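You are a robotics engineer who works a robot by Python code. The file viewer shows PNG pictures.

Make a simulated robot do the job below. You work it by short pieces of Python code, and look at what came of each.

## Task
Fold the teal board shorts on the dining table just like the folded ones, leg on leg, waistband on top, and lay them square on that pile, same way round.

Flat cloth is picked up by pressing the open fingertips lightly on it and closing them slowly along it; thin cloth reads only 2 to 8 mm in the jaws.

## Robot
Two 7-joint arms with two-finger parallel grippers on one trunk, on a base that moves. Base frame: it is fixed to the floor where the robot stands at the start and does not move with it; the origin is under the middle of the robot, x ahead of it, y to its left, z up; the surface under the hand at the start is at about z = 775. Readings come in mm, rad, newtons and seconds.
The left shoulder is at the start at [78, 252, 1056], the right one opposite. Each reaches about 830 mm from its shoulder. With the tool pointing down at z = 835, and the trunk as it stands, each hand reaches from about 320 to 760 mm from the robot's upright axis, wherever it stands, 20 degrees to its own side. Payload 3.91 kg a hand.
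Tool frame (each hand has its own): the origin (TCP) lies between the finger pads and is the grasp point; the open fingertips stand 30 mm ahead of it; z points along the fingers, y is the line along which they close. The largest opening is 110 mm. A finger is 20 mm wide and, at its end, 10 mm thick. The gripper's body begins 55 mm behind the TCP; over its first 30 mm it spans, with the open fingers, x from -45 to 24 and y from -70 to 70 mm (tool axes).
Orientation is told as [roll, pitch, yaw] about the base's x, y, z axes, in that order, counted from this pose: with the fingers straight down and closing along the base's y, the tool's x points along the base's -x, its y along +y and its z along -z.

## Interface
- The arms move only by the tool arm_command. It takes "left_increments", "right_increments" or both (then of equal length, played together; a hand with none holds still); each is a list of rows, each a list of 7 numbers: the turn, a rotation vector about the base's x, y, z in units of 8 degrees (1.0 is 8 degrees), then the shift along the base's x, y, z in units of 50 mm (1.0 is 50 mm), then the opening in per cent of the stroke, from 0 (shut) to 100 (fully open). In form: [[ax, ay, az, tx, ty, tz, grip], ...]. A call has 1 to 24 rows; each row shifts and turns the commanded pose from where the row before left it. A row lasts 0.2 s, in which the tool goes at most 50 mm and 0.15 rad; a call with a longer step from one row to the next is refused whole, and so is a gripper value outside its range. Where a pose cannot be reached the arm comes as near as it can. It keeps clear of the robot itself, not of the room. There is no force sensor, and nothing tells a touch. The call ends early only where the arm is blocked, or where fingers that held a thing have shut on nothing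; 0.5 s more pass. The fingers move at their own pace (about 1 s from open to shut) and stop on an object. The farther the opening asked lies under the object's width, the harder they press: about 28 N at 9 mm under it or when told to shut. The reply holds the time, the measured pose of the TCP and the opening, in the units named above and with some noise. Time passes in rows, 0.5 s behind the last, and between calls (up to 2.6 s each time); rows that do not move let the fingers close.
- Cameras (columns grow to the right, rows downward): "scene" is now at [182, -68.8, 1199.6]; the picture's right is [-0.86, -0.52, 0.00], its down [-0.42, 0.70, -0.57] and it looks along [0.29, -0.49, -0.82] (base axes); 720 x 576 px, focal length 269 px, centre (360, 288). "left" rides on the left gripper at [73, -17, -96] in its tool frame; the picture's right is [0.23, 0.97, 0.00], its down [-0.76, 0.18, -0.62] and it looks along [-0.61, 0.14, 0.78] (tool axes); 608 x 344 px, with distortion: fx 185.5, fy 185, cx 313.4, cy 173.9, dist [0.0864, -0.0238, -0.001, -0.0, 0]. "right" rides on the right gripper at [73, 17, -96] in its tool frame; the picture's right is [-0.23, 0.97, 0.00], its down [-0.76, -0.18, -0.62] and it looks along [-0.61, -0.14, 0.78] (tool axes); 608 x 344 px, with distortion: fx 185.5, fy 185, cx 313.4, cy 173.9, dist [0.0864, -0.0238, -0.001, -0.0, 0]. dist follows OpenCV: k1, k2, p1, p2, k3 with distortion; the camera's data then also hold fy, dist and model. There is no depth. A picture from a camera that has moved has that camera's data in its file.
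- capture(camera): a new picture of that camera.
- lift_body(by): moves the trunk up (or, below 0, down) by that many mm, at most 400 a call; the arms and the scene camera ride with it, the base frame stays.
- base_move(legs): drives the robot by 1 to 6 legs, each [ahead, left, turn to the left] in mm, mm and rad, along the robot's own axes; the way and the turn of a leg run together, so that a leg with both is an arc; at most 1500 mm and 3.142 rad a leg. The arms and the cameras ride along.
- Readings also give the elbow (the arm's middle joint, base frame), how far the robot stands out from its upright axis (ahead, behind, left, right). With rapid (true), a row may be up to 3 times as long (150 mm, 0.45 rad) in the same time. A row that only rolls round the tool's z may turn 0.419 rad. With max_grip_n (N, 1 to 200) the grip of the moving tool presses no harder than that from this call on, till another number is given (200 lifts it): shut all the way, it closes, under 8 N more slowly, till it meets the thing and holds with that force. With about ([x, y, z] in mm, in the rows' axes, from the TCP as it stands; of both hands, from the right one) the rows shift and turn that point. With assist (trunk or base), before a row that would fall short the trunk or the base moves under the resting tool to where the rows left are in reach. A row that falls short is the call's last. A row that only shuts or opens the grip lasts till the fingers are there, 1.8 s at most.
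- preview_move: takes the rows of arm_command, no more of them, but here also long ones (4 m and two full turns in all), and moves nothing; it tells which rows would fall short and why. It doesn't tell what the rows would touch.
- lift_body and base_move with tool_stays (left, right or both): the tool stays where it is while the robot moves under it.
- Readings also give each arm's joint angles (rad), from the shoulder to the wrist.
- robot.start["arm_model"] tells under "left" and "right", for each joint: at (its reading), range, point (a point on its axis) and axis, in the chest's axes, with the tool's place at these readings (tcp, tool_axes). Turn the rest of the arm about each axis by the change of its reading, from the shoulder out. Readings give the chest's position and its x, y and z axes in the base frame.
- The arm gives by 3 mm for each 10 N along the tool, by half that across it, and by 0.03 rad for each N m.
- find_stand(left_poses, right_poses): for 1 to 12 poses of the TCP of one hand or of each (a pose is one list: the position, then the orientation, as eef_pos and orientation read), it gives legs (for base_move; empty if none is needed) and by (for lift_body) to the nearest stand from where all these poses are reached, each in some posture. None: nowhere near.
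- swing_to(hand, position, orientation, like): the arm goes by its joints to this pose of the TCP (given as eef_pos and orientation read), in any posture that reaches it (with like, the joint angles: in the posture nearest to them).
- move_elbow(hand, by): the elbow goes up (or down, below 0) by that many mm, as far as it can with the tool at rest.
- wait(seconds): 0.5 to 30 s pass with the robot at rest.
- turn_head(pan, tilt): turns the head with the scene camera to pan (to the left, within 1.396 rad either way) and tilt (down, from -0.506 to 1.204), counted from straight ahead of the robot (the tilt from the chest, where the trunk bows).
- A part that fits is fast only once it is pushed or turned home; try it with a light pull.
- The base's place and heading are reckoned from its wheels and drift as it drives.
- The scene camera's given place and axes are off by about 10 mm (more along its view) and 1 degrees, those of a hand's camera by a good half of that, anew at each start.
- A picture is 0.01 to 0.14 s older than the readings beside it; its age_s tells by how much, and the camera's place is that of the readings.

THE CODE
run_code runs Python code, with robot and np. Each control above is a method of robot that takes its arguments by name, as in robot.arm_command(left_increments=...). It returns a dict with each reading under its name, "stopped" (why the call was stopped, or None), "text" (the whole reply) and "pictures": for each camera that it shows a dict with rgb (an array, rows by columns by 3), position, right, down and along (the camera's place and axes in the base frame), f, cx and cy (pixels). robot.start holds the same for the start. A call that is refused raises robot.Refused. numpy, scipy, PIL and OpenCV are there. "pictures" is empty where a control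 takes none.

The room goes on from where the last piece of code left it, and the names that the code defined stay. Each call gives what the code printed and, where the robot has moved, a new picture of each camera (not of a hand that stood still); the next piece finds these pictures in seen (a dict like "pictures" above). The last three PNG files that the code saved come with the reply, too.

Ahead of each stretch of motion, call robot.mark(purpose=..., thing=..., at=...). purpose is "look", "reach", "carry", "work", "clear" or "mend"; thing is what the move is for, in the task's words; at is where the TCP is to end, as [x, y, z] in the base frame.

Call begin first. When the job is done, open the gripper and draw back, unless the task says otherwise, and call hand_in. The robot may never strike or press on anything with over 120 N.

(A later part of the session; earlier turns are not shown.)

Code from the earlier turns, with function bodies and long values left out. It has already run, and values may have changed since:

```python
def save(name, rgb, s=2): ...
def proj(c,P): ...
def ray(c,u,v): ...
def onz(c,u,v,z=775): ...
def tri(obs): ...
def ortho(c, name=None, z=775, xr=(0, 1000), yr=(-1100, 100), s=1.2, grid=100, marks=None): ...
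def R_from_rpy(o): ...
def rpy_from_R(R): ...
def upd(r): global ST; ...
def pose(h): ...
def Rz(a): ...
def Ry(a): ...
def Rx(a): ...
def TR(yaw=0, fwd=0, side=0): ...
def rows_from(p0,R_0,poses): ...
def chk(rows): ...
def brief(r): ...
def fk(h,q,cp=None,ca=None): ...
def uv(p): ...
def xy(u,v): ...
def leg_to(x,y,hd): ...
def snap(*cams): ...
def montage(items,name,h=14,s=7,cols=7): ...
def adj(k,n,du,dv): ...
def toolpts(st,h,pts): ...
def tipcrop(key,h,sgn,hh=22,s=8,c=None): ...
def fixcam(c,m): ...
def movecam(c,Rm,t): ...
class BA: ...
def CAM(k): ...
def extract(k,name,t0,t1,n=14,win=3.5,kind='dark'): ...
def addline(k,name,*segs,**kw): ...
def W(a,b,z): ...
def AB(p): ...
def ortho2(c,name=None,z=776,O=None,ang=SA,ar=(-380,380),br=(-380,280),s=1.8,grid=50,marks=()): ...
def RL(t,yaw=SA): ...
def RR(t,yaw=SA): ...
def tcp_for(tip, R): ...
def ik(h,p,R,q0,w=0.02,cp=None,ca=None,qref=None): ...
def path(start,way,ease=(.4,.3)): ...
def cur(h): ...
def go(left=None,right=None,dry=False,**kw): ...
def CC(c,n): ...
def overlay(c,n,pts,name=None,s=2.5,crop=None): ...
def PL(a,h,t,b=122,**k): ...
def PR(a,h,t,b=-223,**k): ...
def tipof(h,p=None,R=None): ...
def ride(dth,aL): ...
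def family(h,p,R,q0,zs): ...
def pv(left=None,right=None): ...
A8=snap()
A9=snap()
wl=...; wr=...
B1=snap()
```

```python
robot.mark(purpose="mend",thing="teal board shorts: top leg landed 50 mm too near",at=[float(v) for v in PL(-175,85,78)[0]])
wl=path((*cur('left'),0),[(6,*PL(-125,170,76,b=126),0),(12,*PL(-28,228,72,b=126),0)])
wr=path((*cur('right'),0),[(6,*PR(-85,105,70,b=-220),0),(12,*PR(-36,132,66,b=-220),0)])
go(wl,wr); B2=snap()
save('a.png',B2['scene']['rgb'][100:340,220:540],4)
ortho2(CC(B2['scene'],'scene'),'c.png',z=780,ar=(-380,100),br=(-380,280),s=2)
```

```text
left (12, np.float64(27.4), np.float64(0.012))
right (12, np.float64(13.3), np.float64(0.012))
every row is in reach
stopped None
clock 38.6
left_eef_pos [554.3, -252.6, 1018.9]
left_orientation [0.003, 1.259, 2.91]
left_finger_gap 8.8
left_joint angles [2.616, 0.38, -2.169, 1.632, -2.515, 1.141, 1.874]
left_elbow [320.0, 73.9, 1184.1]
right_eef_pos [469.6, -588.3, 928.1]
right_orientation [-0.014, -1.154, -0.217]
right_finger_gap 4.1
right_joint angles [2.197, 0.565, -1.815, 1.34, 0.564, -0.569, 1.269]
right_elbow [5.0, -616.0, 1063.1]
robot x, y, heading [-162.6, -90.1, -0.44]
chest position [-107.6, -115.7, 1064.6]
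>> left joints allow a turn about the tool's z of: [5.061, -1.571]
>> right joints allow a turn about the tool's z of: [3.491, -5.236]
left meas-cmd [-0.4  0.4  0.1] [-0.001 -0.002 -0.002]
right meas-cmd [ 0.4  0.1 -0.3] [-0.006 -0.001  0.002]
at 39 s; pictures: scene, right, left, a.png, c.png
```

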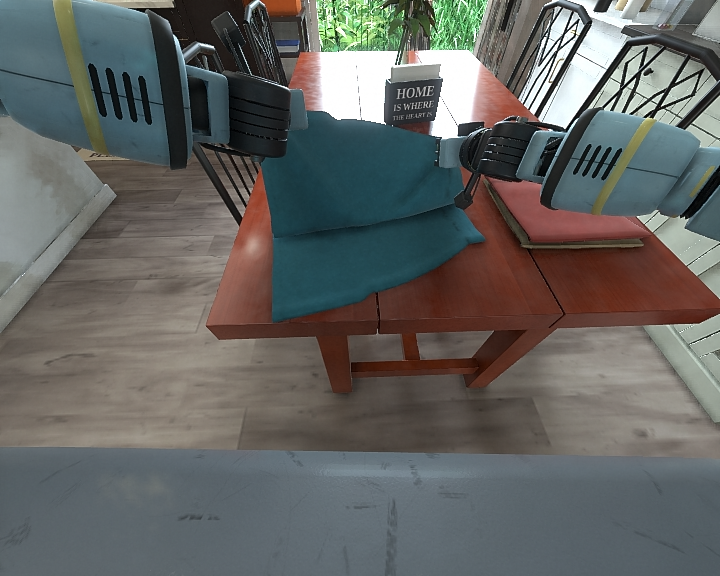

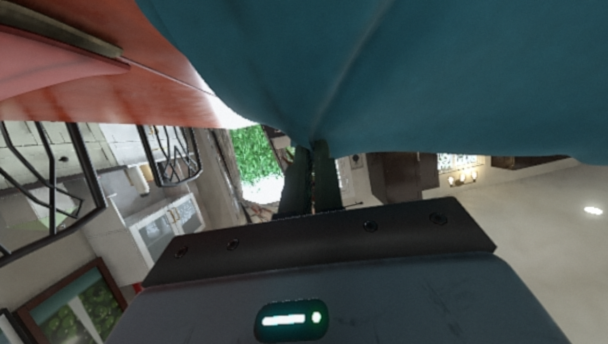

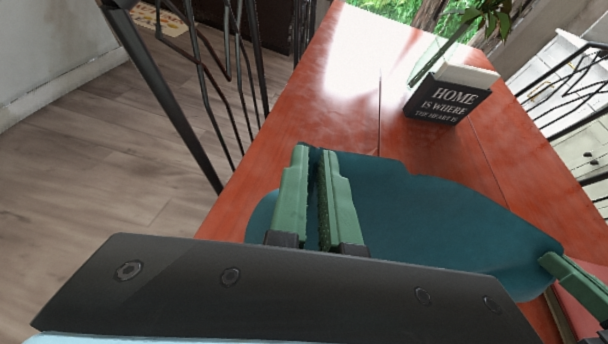

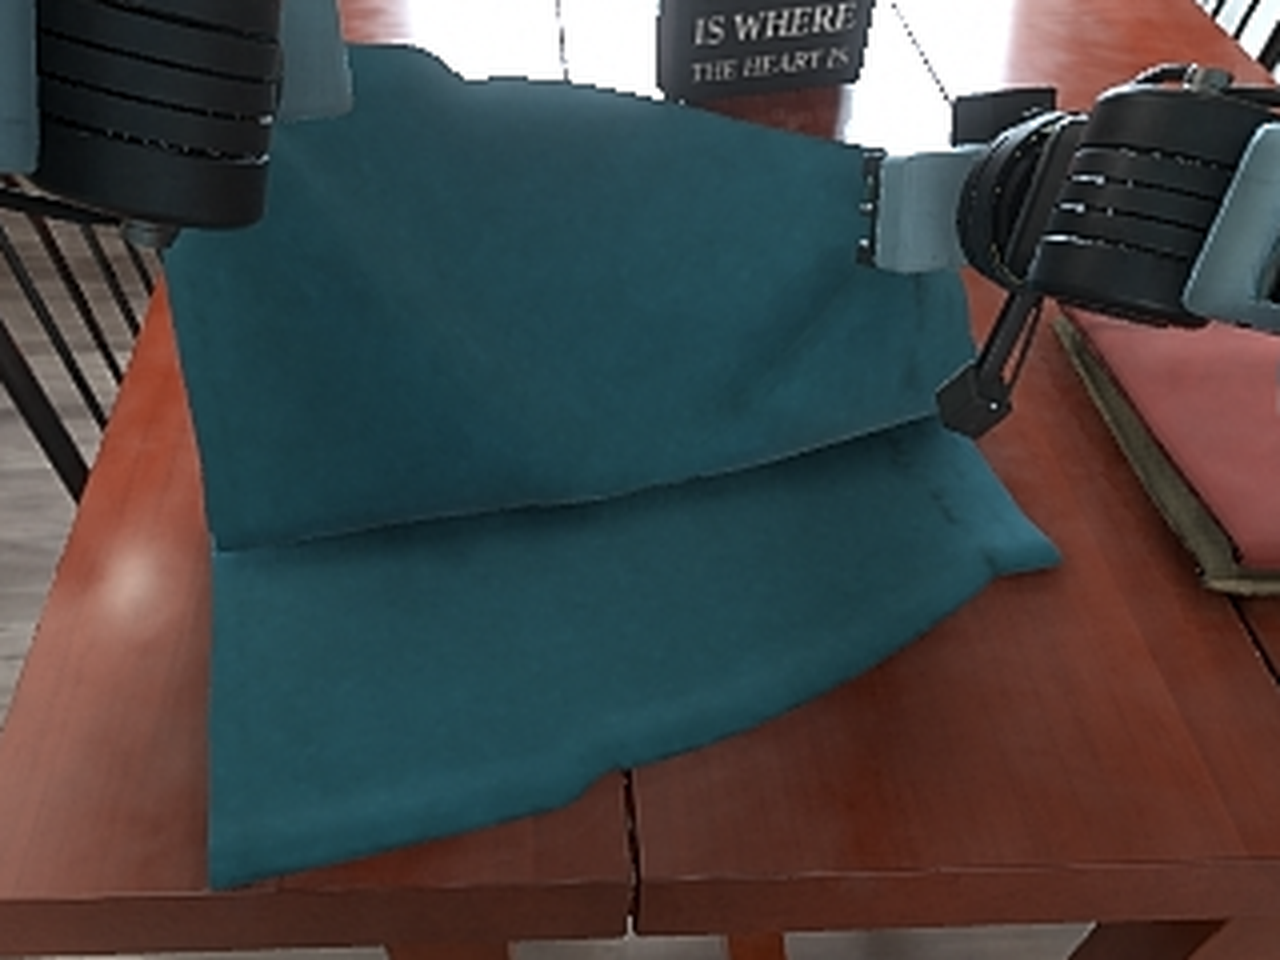

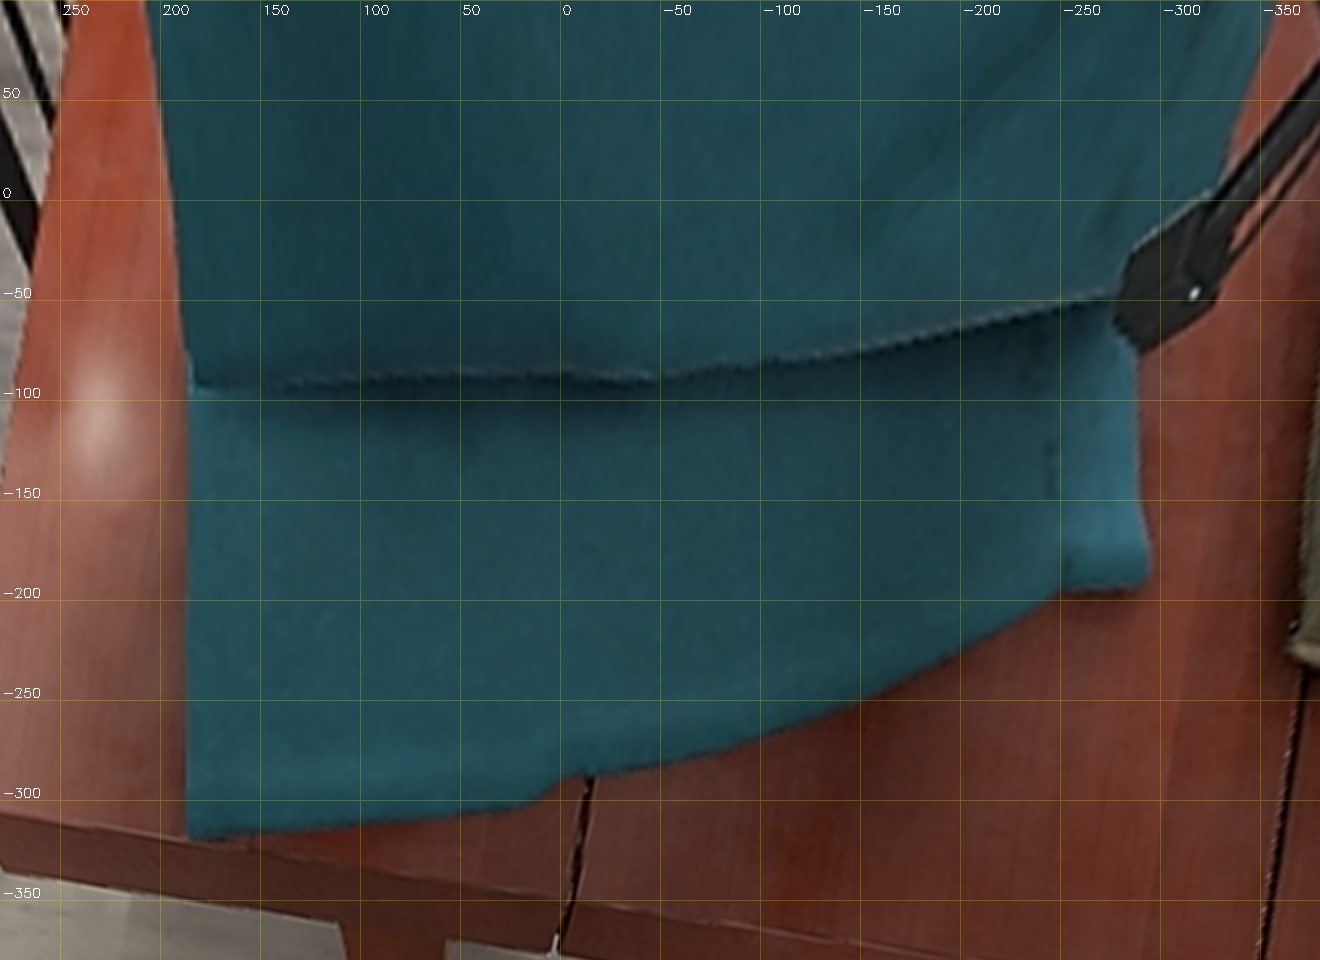

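```python
wl=path((*cur('left'),0),[(4,*PL(-15,260,72,b=126),0)])
wr=path((*cur('right'),0),[(4,*PR(-5,153,66,b=-220),0)])
go(wl,wr); B3=snap()
save('a.png',B3['scene']['rgb'][100:340,220:540],4)
ortho2(CC(B3['scene'],'scene'),'c.png',z=780,ar=(-380,100),br=(-380,280),s=2)
```

```text
left (4, np.float64(10.8), np.float64(0.0))
right (4, np.float64(11.8), np.float64(0.0))
every row is in reach
stopped None
clock 41.2
left_eef_pos [566.7, -255.7, 1051.6]
left_orientation [0.005, 1.259, 2.91]
left_finger_gap 8.8
left_joint angles [2.644, 0.379, -2.136, 1.564, -2.452, 1.105, 1.782]
left_elbow [316.0, 74.0, 1192.9]
right_eef_pos [499.8, -595.8, 950.3]
right_orientation [-0.014, -1.155, -0.216]
right_finger_gap 4.1
right_joint angles [2.238, 0.469, -1.841, 1.159, 0.737, -0.499, 1.134]
right_elbow [28.1, -594.9, 1075.3]
robot x, y, heading [-162.6, -90.1, -0.44]
chest position [-107.7, -115.7, 1064.6]
>> left joints allow a turn about the tool's z of: [5.061, -1.745]
>> right joints allow a turn about the tool's z of: [3.491, -5.061]
left meas-cmd [-0.6  0.3  0.8] [-0.002 -0.002 -0.004]
right meas-cmd [ 0.4 -0.3  0.9] [-0.006 -0.002  0.003]
at 41 s; pictures: scene, right, left, a.png, c.png
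```

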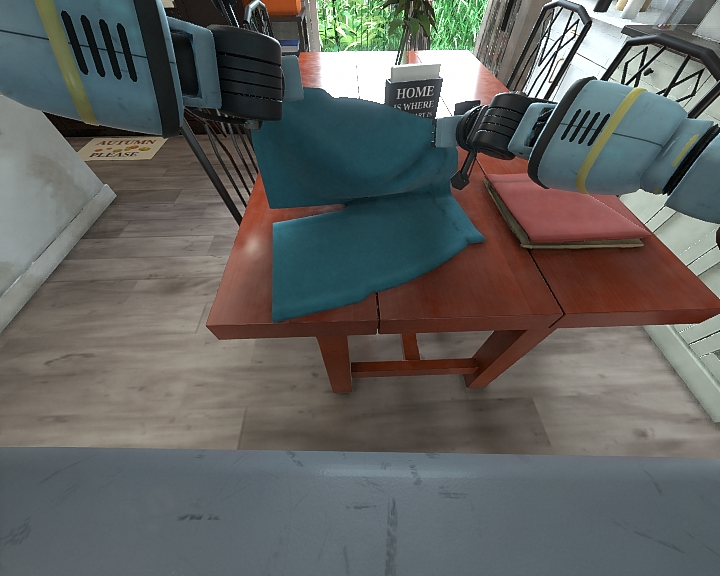

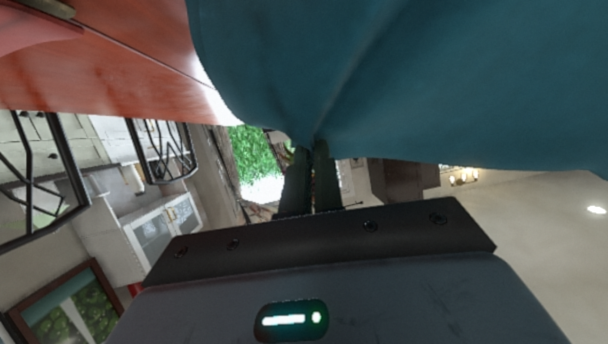

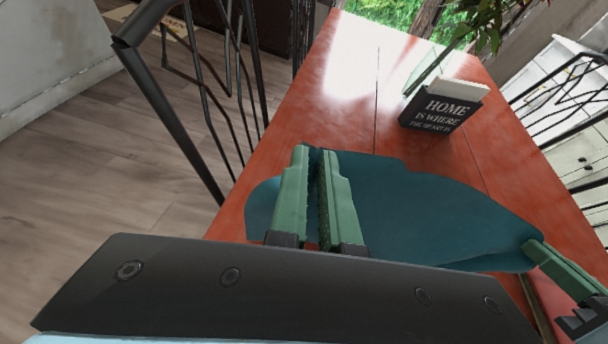

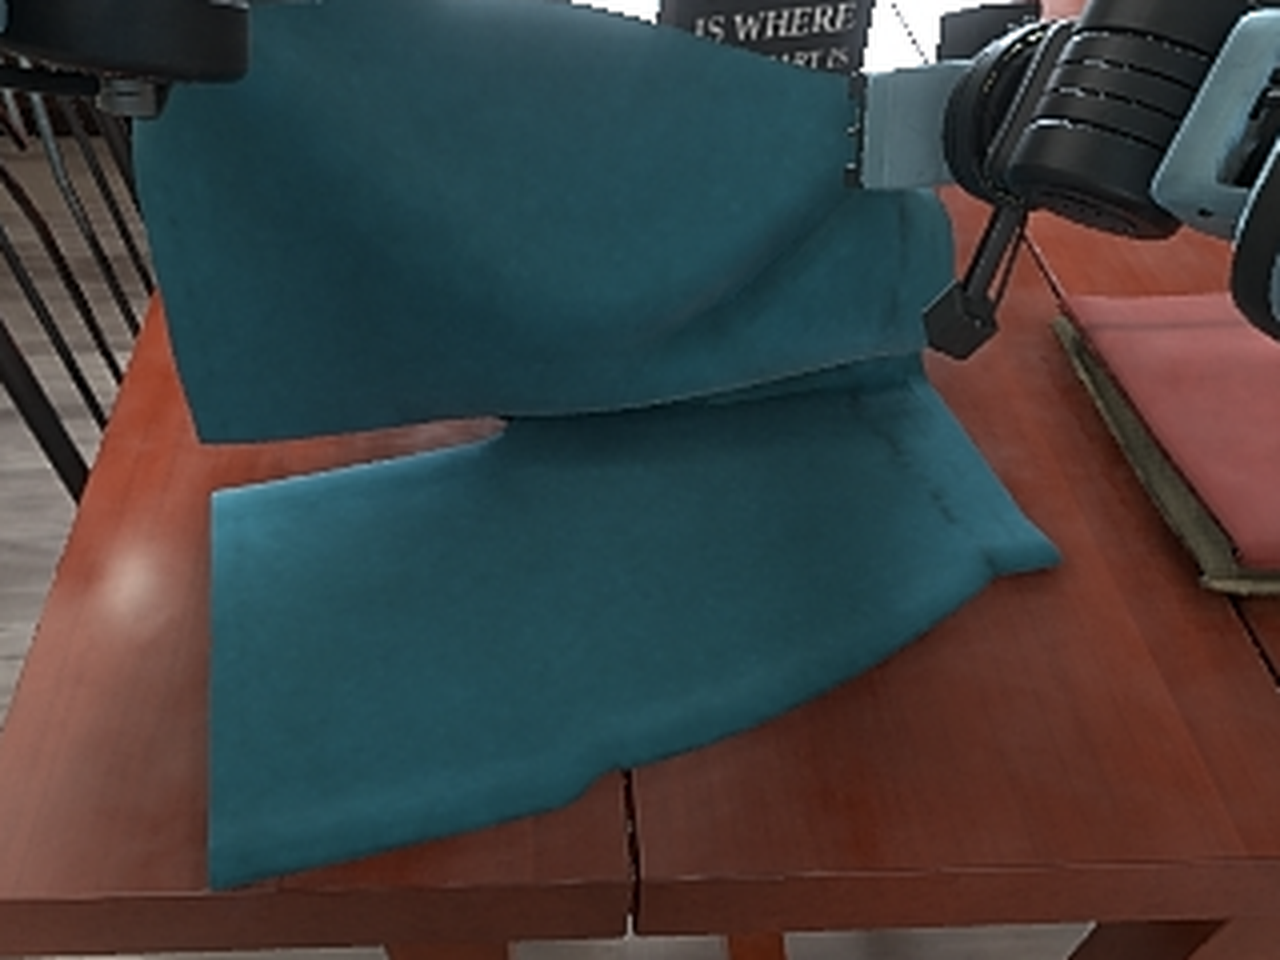

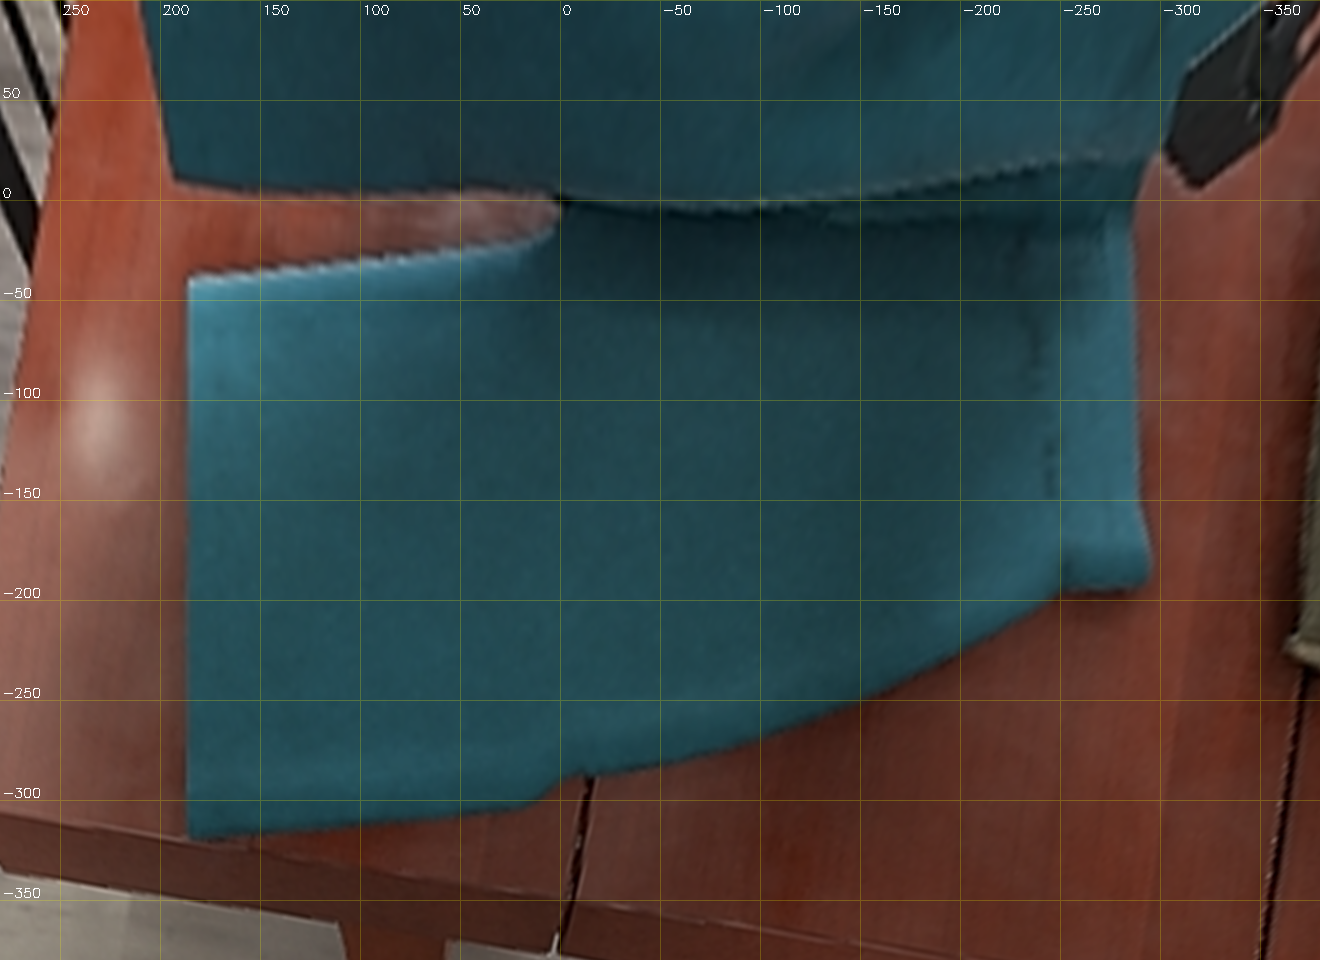

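```python
robot.mark(purpose="work",thing="teal board shorts: fold leg on leg",at=[float(v) for v in PL(-260,25,70)[0]])
wl=path((*cur('left'),0),[(3,*PL(-43,238,72,b=126),0),(6,*PL(-64,200,74,b=126),0),(10,*PL(-110,150,77,b=126),0),(15,*PL(-178,85,80,b=126),0)])
wr=path((*cur('right'),0),[(3,*PR(-25,138,66,b=-222),0),(6,*PR(-42,120,68,b=-222),0),(10,*PR(-66,96,71,b=-222),0),(15,*PR(-96,68,74,b=-222),0)])
go(wl,wr); B4=snap()
save('a.png',B4['left']['rgb'][60:280,190:608],3.4)
ortho2(CC(B4['scene'],'scene'),'c.png',z=780,ar=(-380,100),br=(-380,280),s=2)
```

```text
left (15, np.float64(23.3), np.float64(0.013))
right (15, np.float64(10.5), np.float64(0.013))
every row is in reach
stopped None
clock 45.3
left_eef_pos [406.1, -217.2, 872.9]
left_orientation [0.015, 1.396, 2.922]
left_finger_gap 8.8
left_joint angles [2.372, 0.25, -2.351, 2.056, -2.876, 1.735, 2.382]
left_elbow [332.9, 25.0, 1116.1]
right_eef_pos [408.0, -576.3, 860.9]
right_orientation [-0.017, -1.292, -0.216]
right_finger_gap 4.1
right_joint angles [1.881, 0.726, -1.644, 1.595, -0.045, -0.675, 1.595]
right_elbow [-48.8, -640.2, 991.2]
robot x, y, heading [-162.6, -90.1, -0.44]
chest position [-108.6, -115.5, 1071.0]
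>> left joints allow a turn about the tool's z of: [5.585, -0.524]
>> right joints allow a turn about the tool's z of: [3.491, -5.411]
left meas-cmd [-0.4  0.8  0.8] [-0.002  0.001 -0.002]
right meas-cmd [ 0.1 -0.4 -0. ] [-0.005  0.001 -0.   ]
at 46 s; pictures: scene, right, left, a.png, c.png
```

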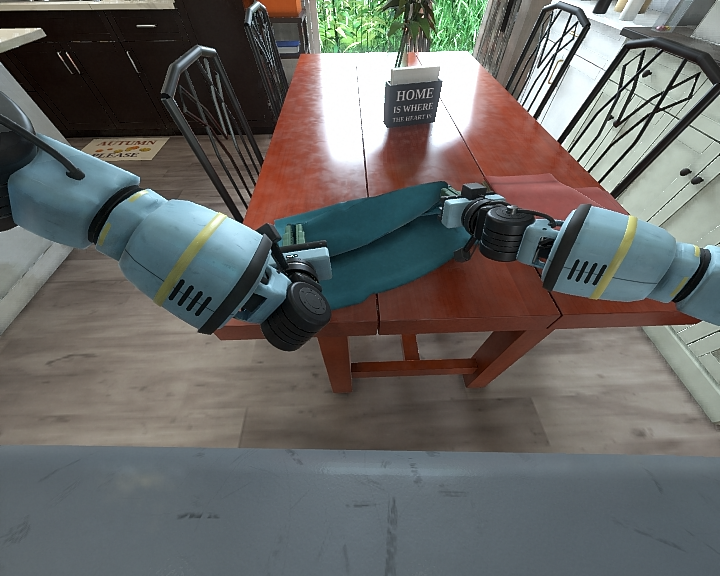

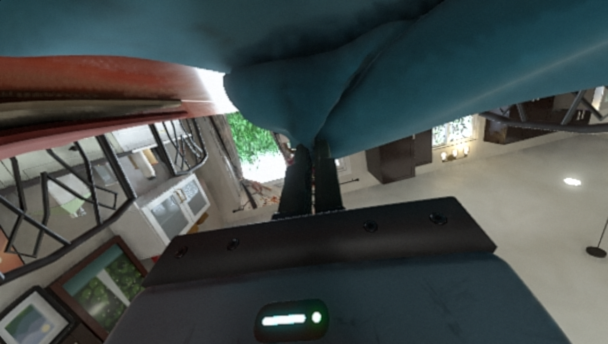

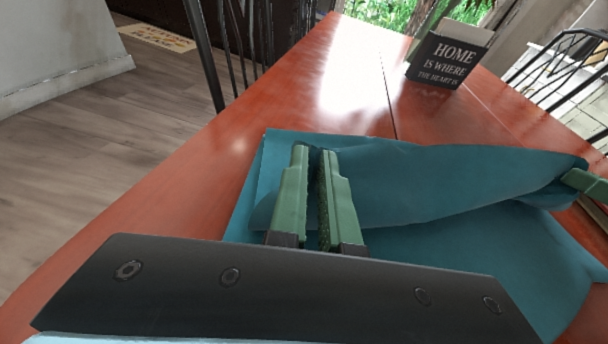

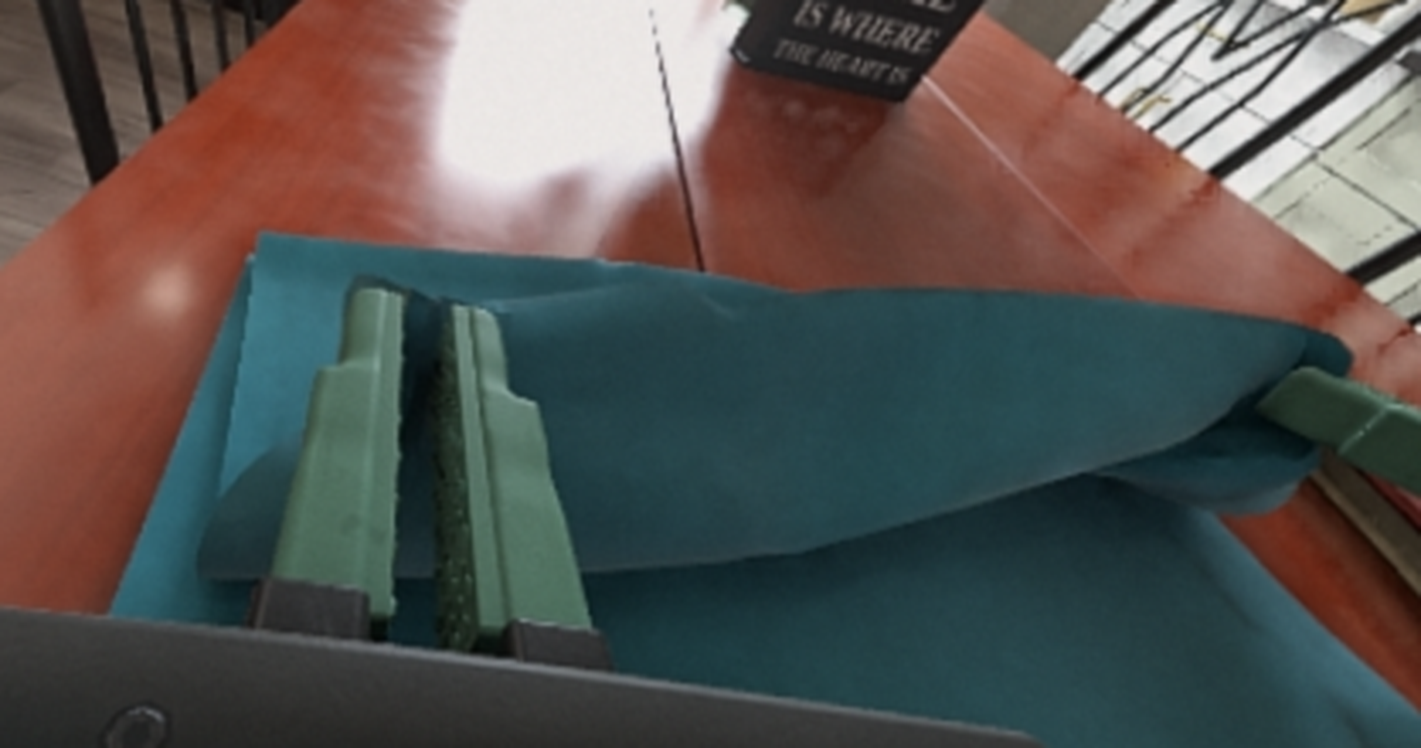

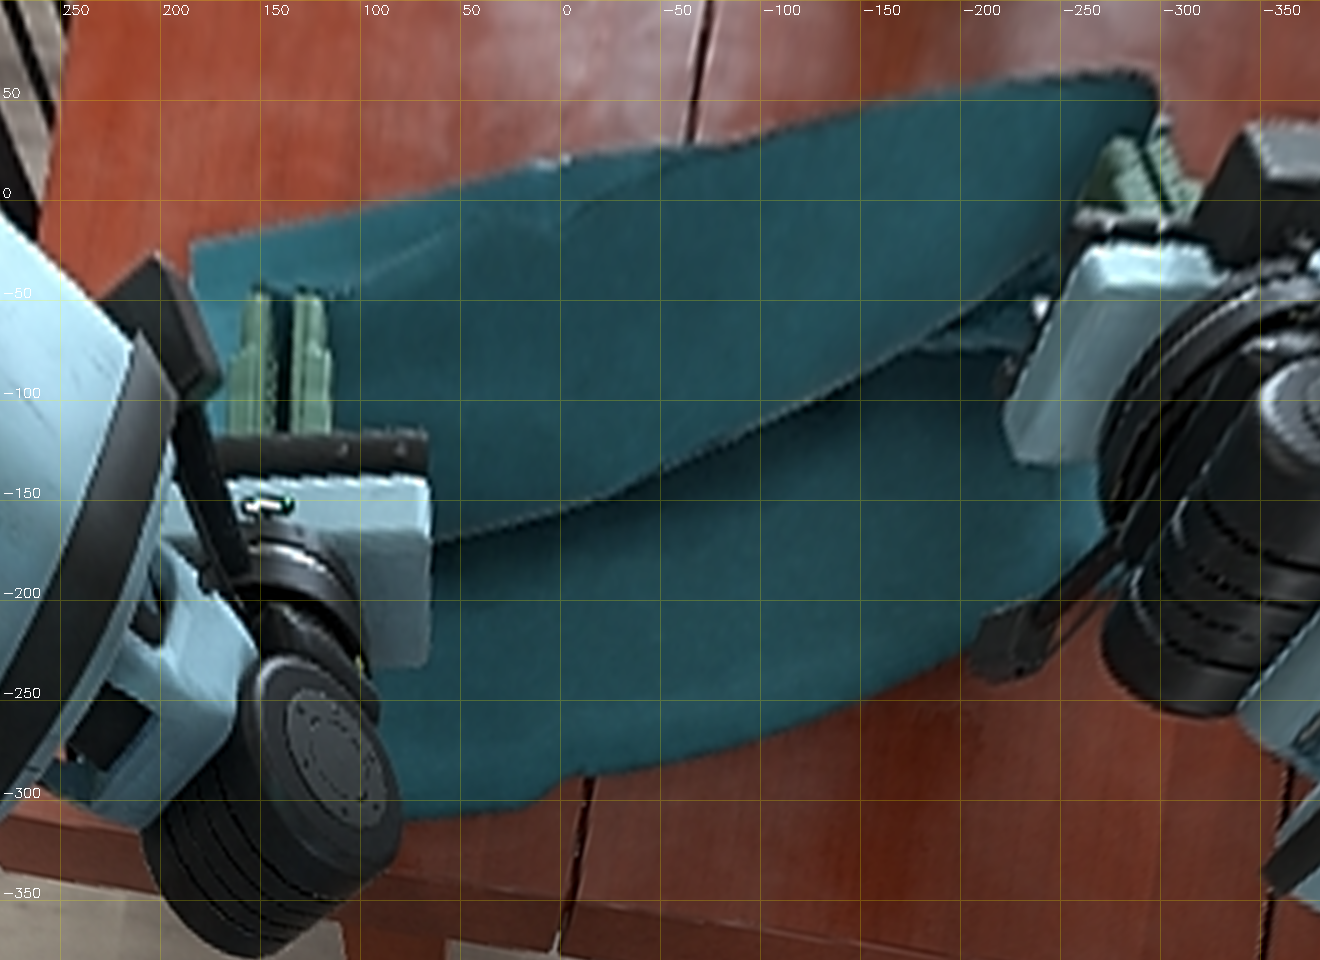

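```python
for tL in (78,75,72,68):
    wl=path((*cur('left'),0),[(4,*PL(-225,50,(80+tL)/2,b=128),0),(8,*PL(-266,24,tL,b=128),0)])
    wr=path((*cur('right'),0),[(4,*PR(-125,52,70,b=-224),0),(8,*PR(-150,40,66,b=-224),0)])
    s=pv(wl+[(*PL(-325,30,tL-4,b=150),40)],wr+[(*PR(-210,42,66,b=-245),40)]); print(tL,s[:120])
    if s.startswith('every'): break
go(wl,wr); B5=snap()
save('a.png',B5['left']['rgb'][40:260,190:608],3.4)
save('b.png',B5['scene']['rgb'][150:360,220:560],4)
```

```text
78 every row is in reach
left (8, np.float64(17.4), np.float64(0.004))
right (8, np.float64(9.3), np.float64(0.017))
every row is in reach
stopped None
clock 48.1
left_eef_pos [321.2, -195.4, 812.0]
left_orientation [-0.016, 1.36, 2.897]
left_finger_gap 7.8
left_joint angles [2.206, 0.11, -2.407, 2.155, -2.855, 1.995, 2.541]
left_elbow [323.2, -20.0, 1061.9]
right_eef_pos [357.1, -565.4, 836.3]
right_orientation [-0.007, -1.154, -0.228]
right_finger_gap 4.1
right_joint angles [1.911, 0.824, -1.719, 1.777, 0.103, -0.757, 1.527]
right_elbow [-77.1, -656.0, 1002.1]
robot x, y, heading [-162.6, -90.1, -0.44]
chest position [-108.8, -115.2, 1071.8]
>> left joints allow a turn about the tool's z of: [5.76, -0.349]
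>> right joints allow a turn about the tool's z of: [3.491, -5.236]
left meas-cmd [-0.6  0.5 -0. ] [0.004 0.001 0.003]
right meas-cmd [-0.3  0.6 -0.1] [-0.003 -0.001 -0.002]
at 48 s; pictures: scene, right, left, a.png, b.png
```

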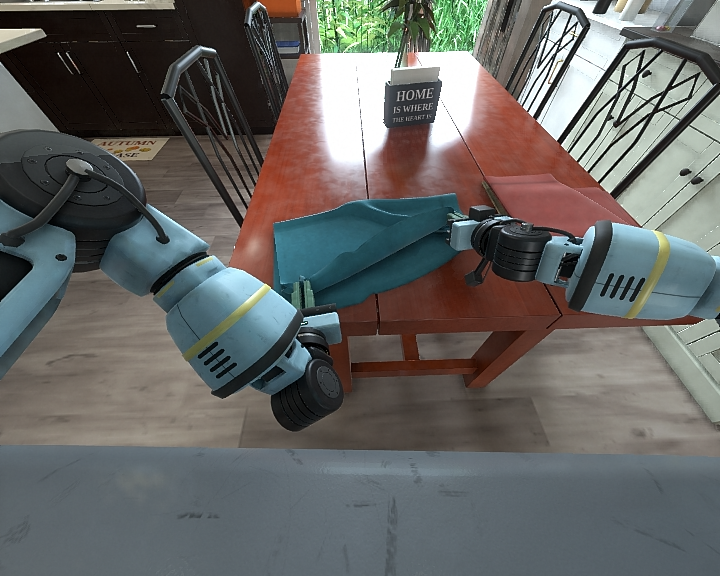

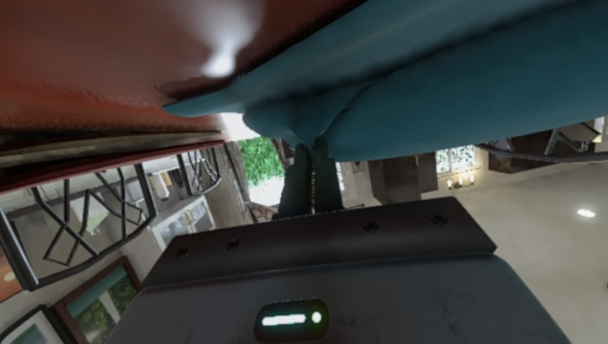

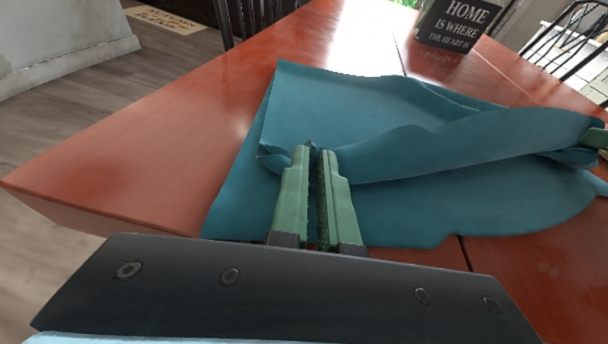

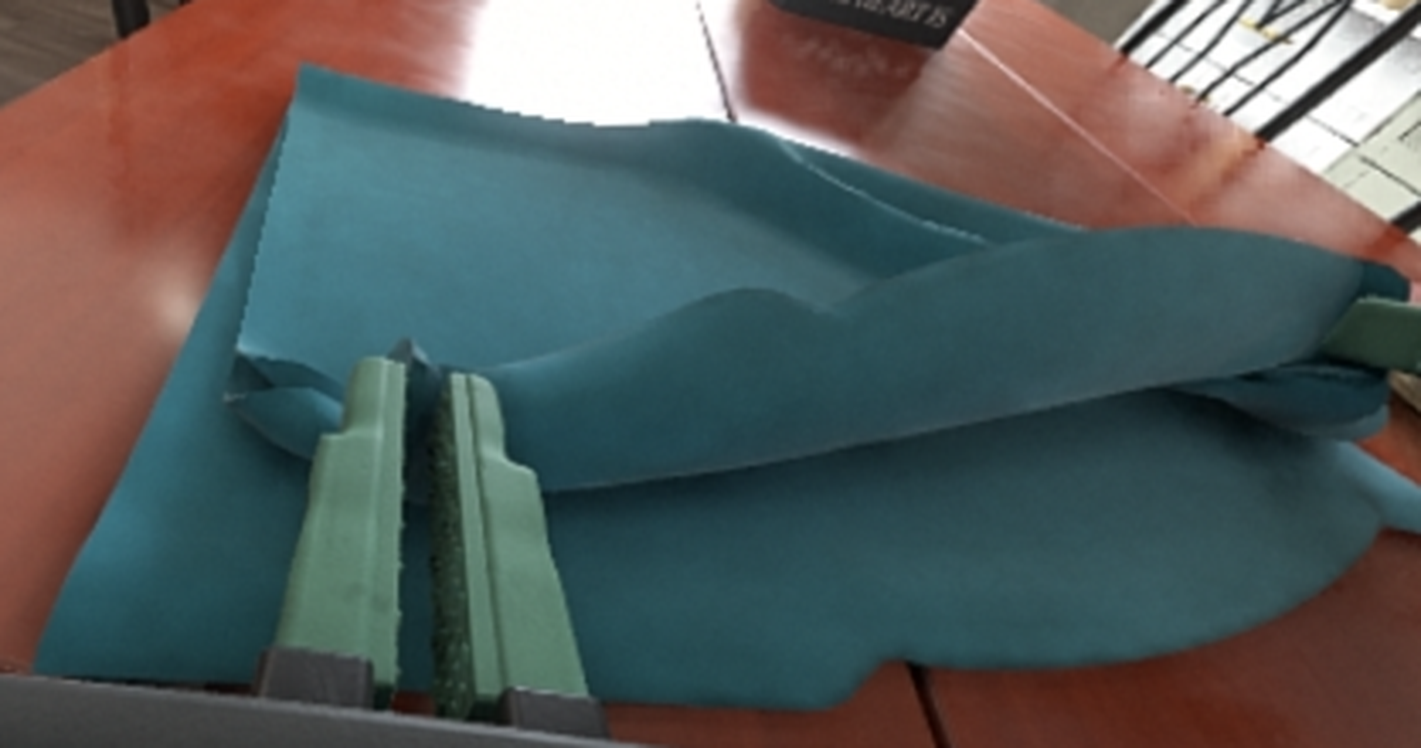

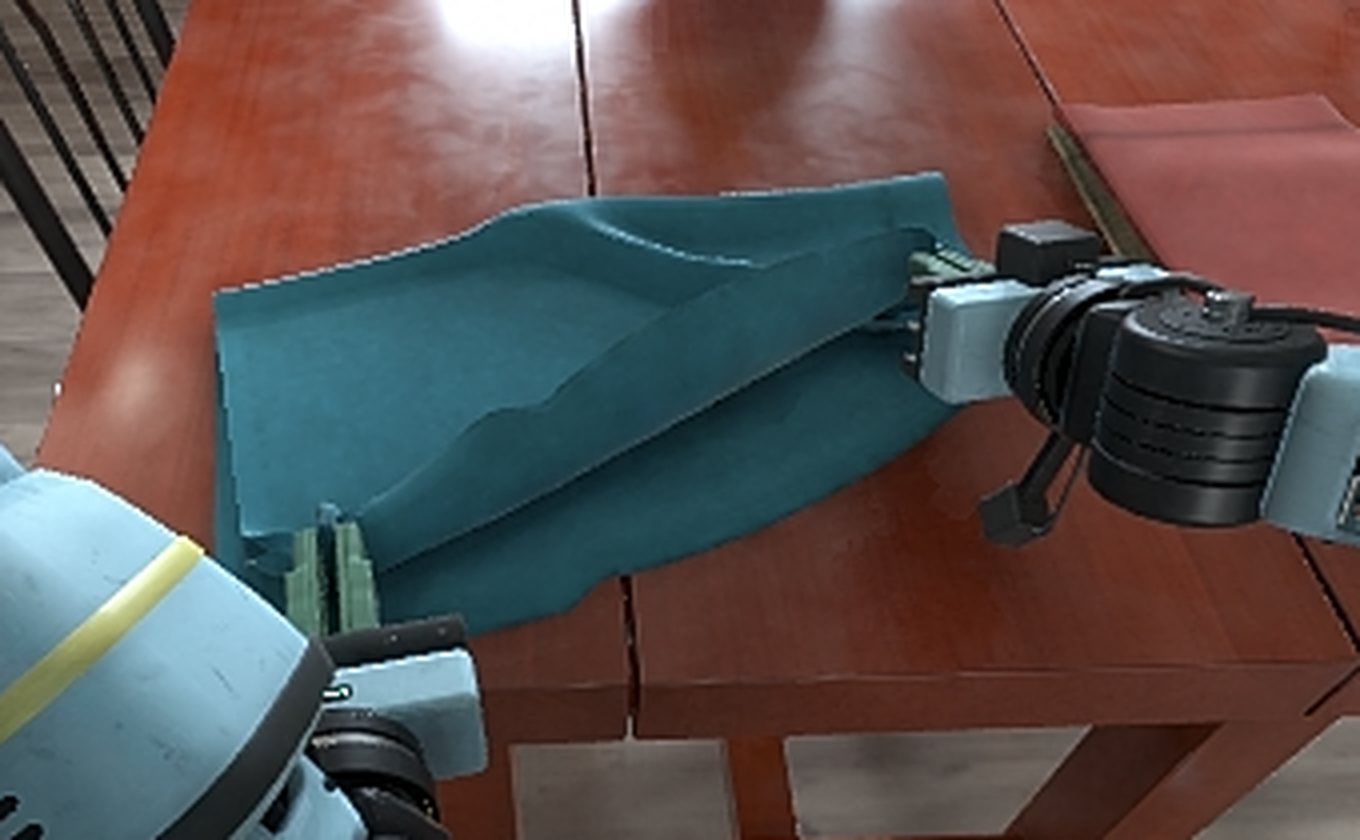

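```python
robot.mark(purpose="clear",thing="teal board shorts",at=[float(v) for v in PL(-345,40,70,b=150)[0]])
wl=path((*cur('left'),0),[(3,*PL(-270,24,77,b=145),40),(5,*PL(-295,24,75,b=150),50),(9,*PL(-345,32,72,b=152),50)])
wr=path((*cur('right'),0),[(3,*PR(-154,38,65,b=-240),40),(5,*PR(-178,38,65,b=-246),50),(9,*PR(-232,42,64,b=-248),50)])
go(wl,wr); B6=snap()
save('a.png',B6['left']['rgb'][0:240,190:608],3.4)
save('b.png',B6['scene']['rgb'][150:360,220:560],4)
ortho2(CC(B6['scene'],'scene'),'c.png',z=783,ar=(-380,100),br=(-380,280),s=2)
```

```text
left (9, np.float64(15.3), np.float64(0.017))
right (9, np.float64(16.5), np.float64(0.006))
every row is in reach
stopped None
clock 50.6
left_eef_pos [252.0, -154.2, 822.7]
left_orientation [0.005, 1.257, 2.918]
left_finger_gap 55.4
left_joint angles [2.379, -0.148, -2.503, 2.398, -2.464, 2.011, 2.974]
left_elbow [277.1, -90.9, 1114.0]
right_eef_pos [272.7, -570.6, 840.1]
right_orientation [-0.004, -1.117, -0.229]
right_finger_gap 54.7
right_joint angles [1.918, 1.056, -1.751, 2.063, 0.094, -0.813, 1.517]
right_elbow [-150.2, -677.9, 1012.9]
robot x, y, heading [-162.6, -90.2, -0.44]
chest position [-108.7, -115.4, 1070.4]
>> left joints allow a turn about the tool's z of: [0.175, 0.0]
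>> right joints allow a turn about the tool's z of: [3.491, -5.061]
left meas-cmd [-0.2  0.6 -0.1] [-0.002 -0.     0.004]
right meas-cmd [-0.1  0.1  0.9] [-0.002  0.    -0.   ]
at 51 s; pictures: scene, right, left, a.png, b.png, c.png
```

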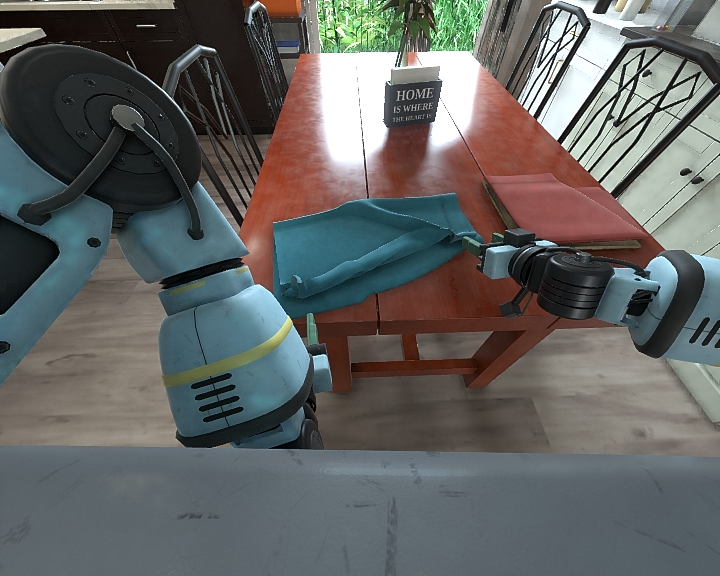

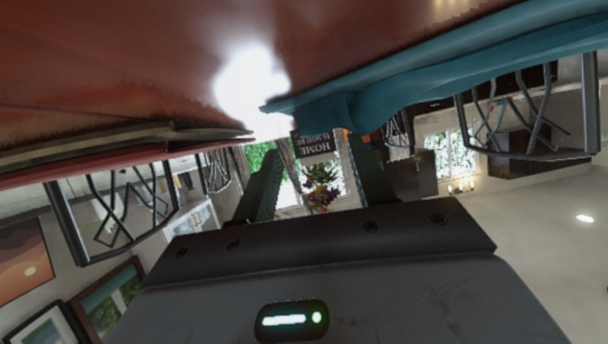

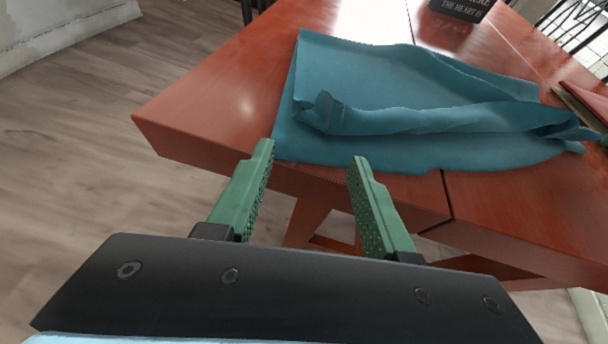

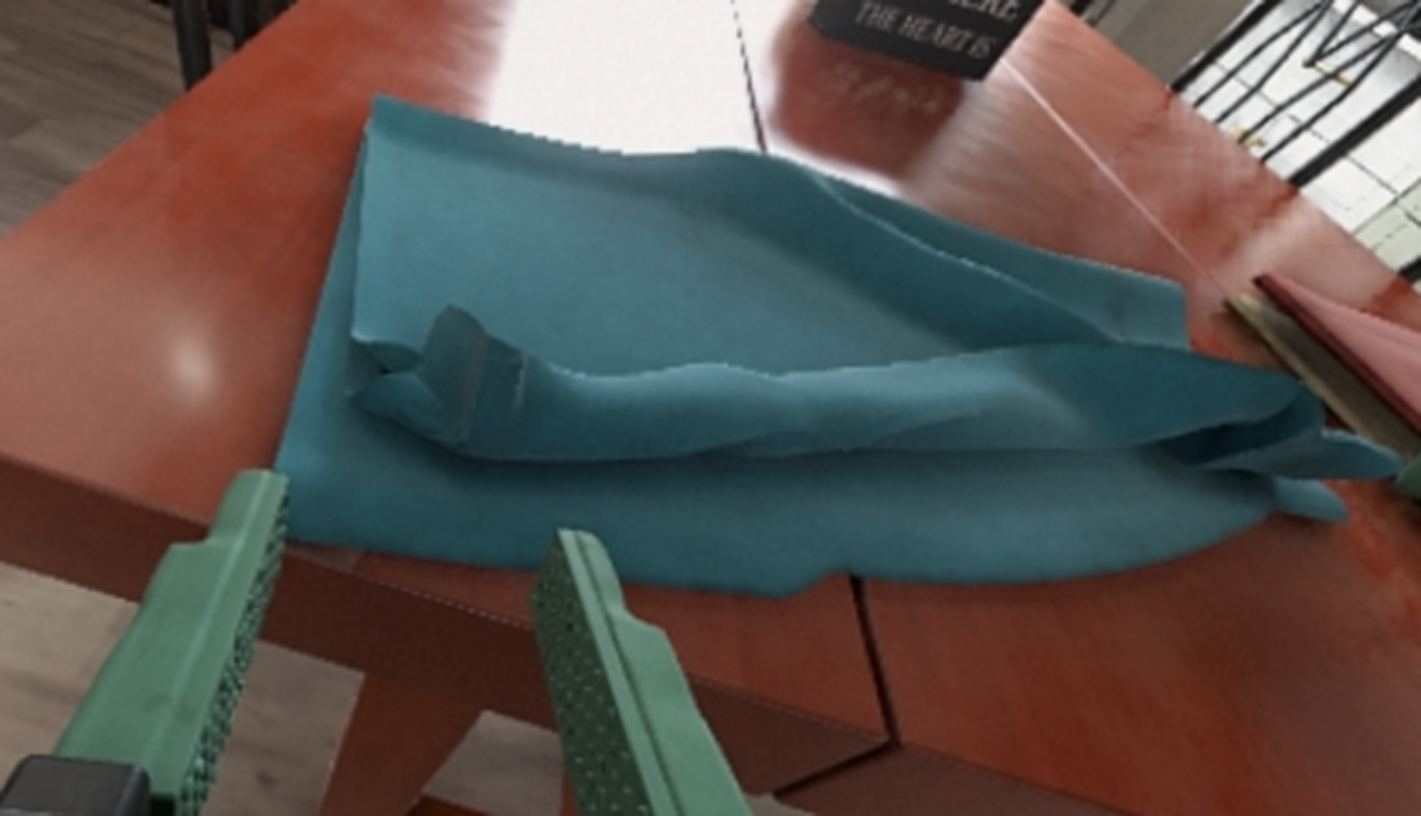

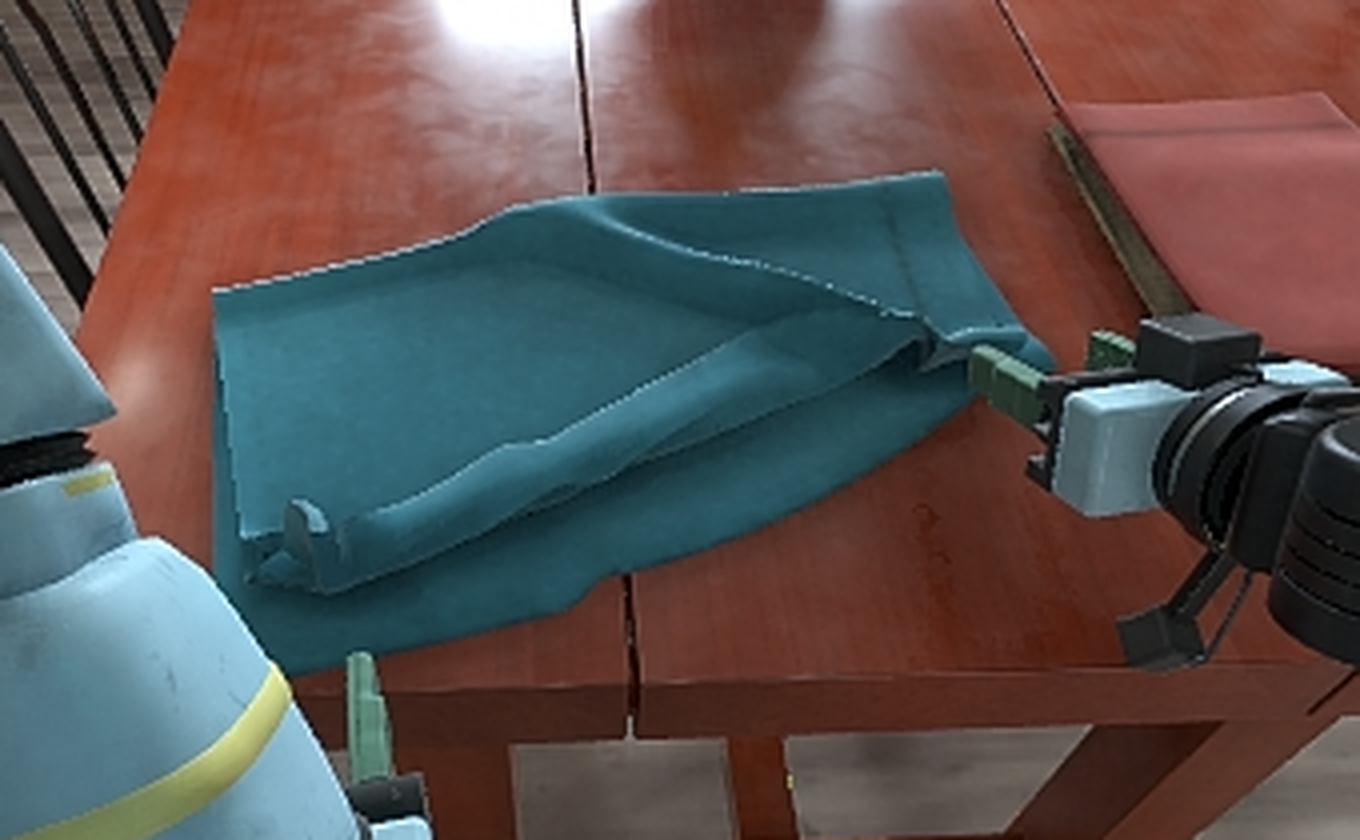

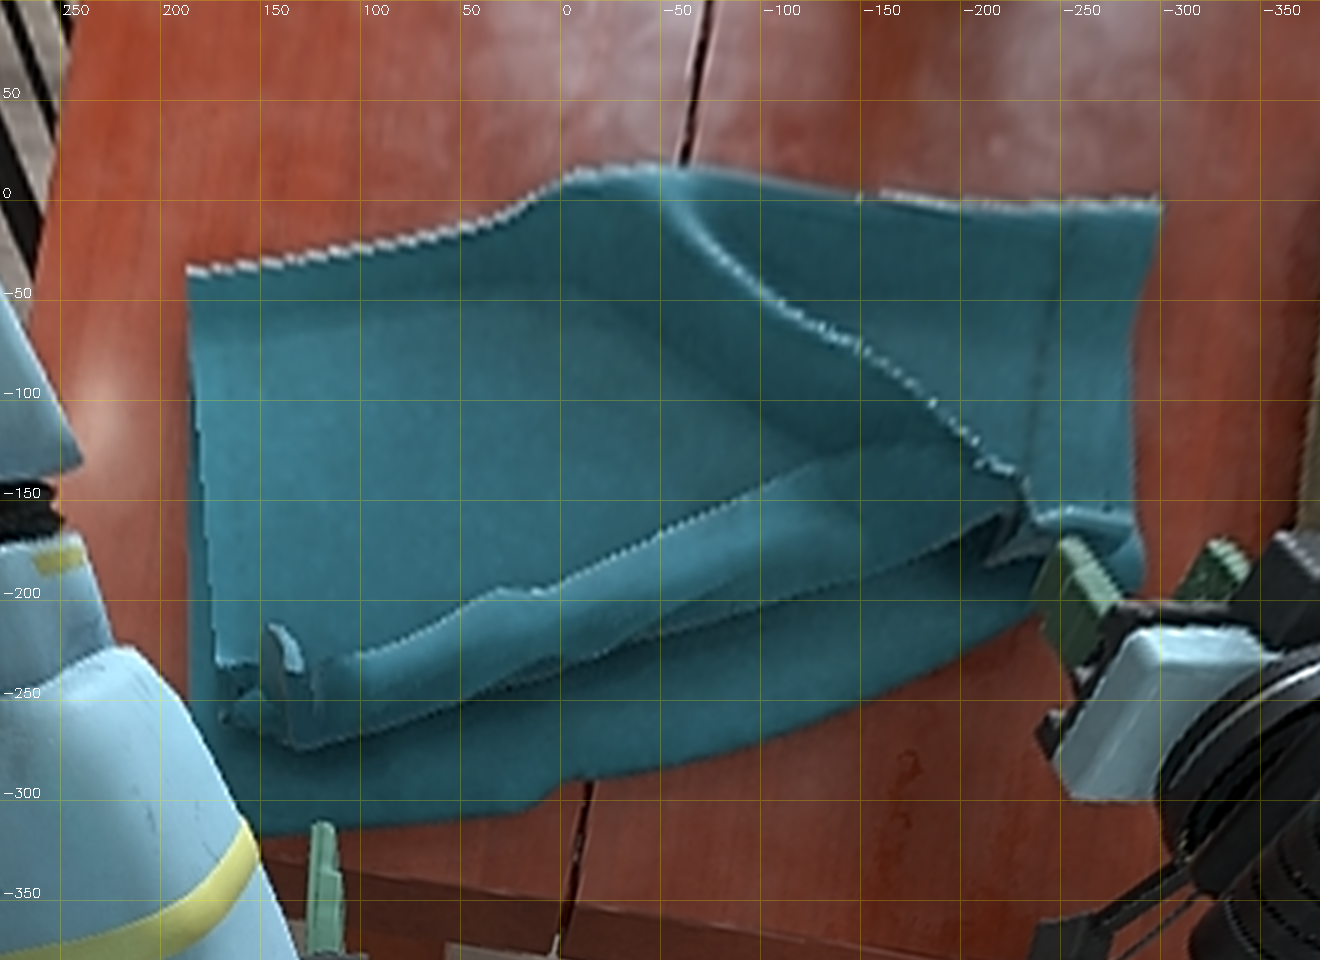

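```python
robot.mark(purpose="mend",thing="teal board shorts: stroke the turned-over edge flat",at=[float(v) for v in PL(-330,12,25,b=95)[0]])
wl=path((*cur('left'),50),[(5,*PL(-290,85,55,b=130),70),(12,*PL(-185,60,25,b=90),86)])
wr=path((*cur('right'),50),[(5,*PR(-205,90,48,b=-205),70),(12,*PR(-130,62,25,b=-118),86)])
print(pv(wl+[(*PL(-185,10,25,b=90),86),(*PL(-335,10,25,b=95),86)],wr+[(*PR(-130,10,25,b=-118),86),(*PR(-295,10,25,b=-118),86)]))
go(wl,wr); B7=snap()
ortho2(CC(B7['left'],'left'),'a.png',z=790,ar=(-380,100),br=(-380,280),s=2)
ortho2(CC(B7['right'],'right'),'b.png',z=790,ar=(-380,100),br=(-380,280),s=2)
ortho2(CC(B6['left'],'left'),'c.png',z=790,ar=(-380,100),br=(-380,280),s=2)
```

```text
every row is in reach
left (12, np.float64(22.6), np.float64(0.075))
right (12, np.float64(22.2), np.float64(0.057))
every row is in reach
stopped None
clock 53.9
left_eef_pos [413.8, -256.9, 864.6]
left_orientation [0.0, 0.433, 2.91]
left_finger_gap 95.4
left_joint angles [2.478, 0.319, -2.094, 1.677, -1.74, 1.121, 1.616]
left_elbow [328.0, 47.1, 1154.9]
right_eef_pos [420.1, -471.5, 869.1]
right_orientation [0.0, -0.435, -0.234]
right_finger_gap 94.9
right_joint angles [2.19, 0.347, -1.724, 1.264, 1.354, -1.136, 0.789]
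right_elbow [56.0, -565.0, 1072.9]
robot x, y, heading [-162.6, -90.1, -0.44]
chest position [-108.8, -115.4, 1070.8]
>> left joints allow a turn about the tool's z of: [4.538, -1.396]
>> right joints allow a turn about the tool's z of: [2.269, -3.84]
left meas-cmd [-0.5 -0.1  0.6] [0.001 0.003 0.001]
right meas-cmd [0.2 0.4 0.1] [ 0.     0.001 -0.002]
at 54 s; pictures: scene, right, left, a.png, b.png, c.png
```

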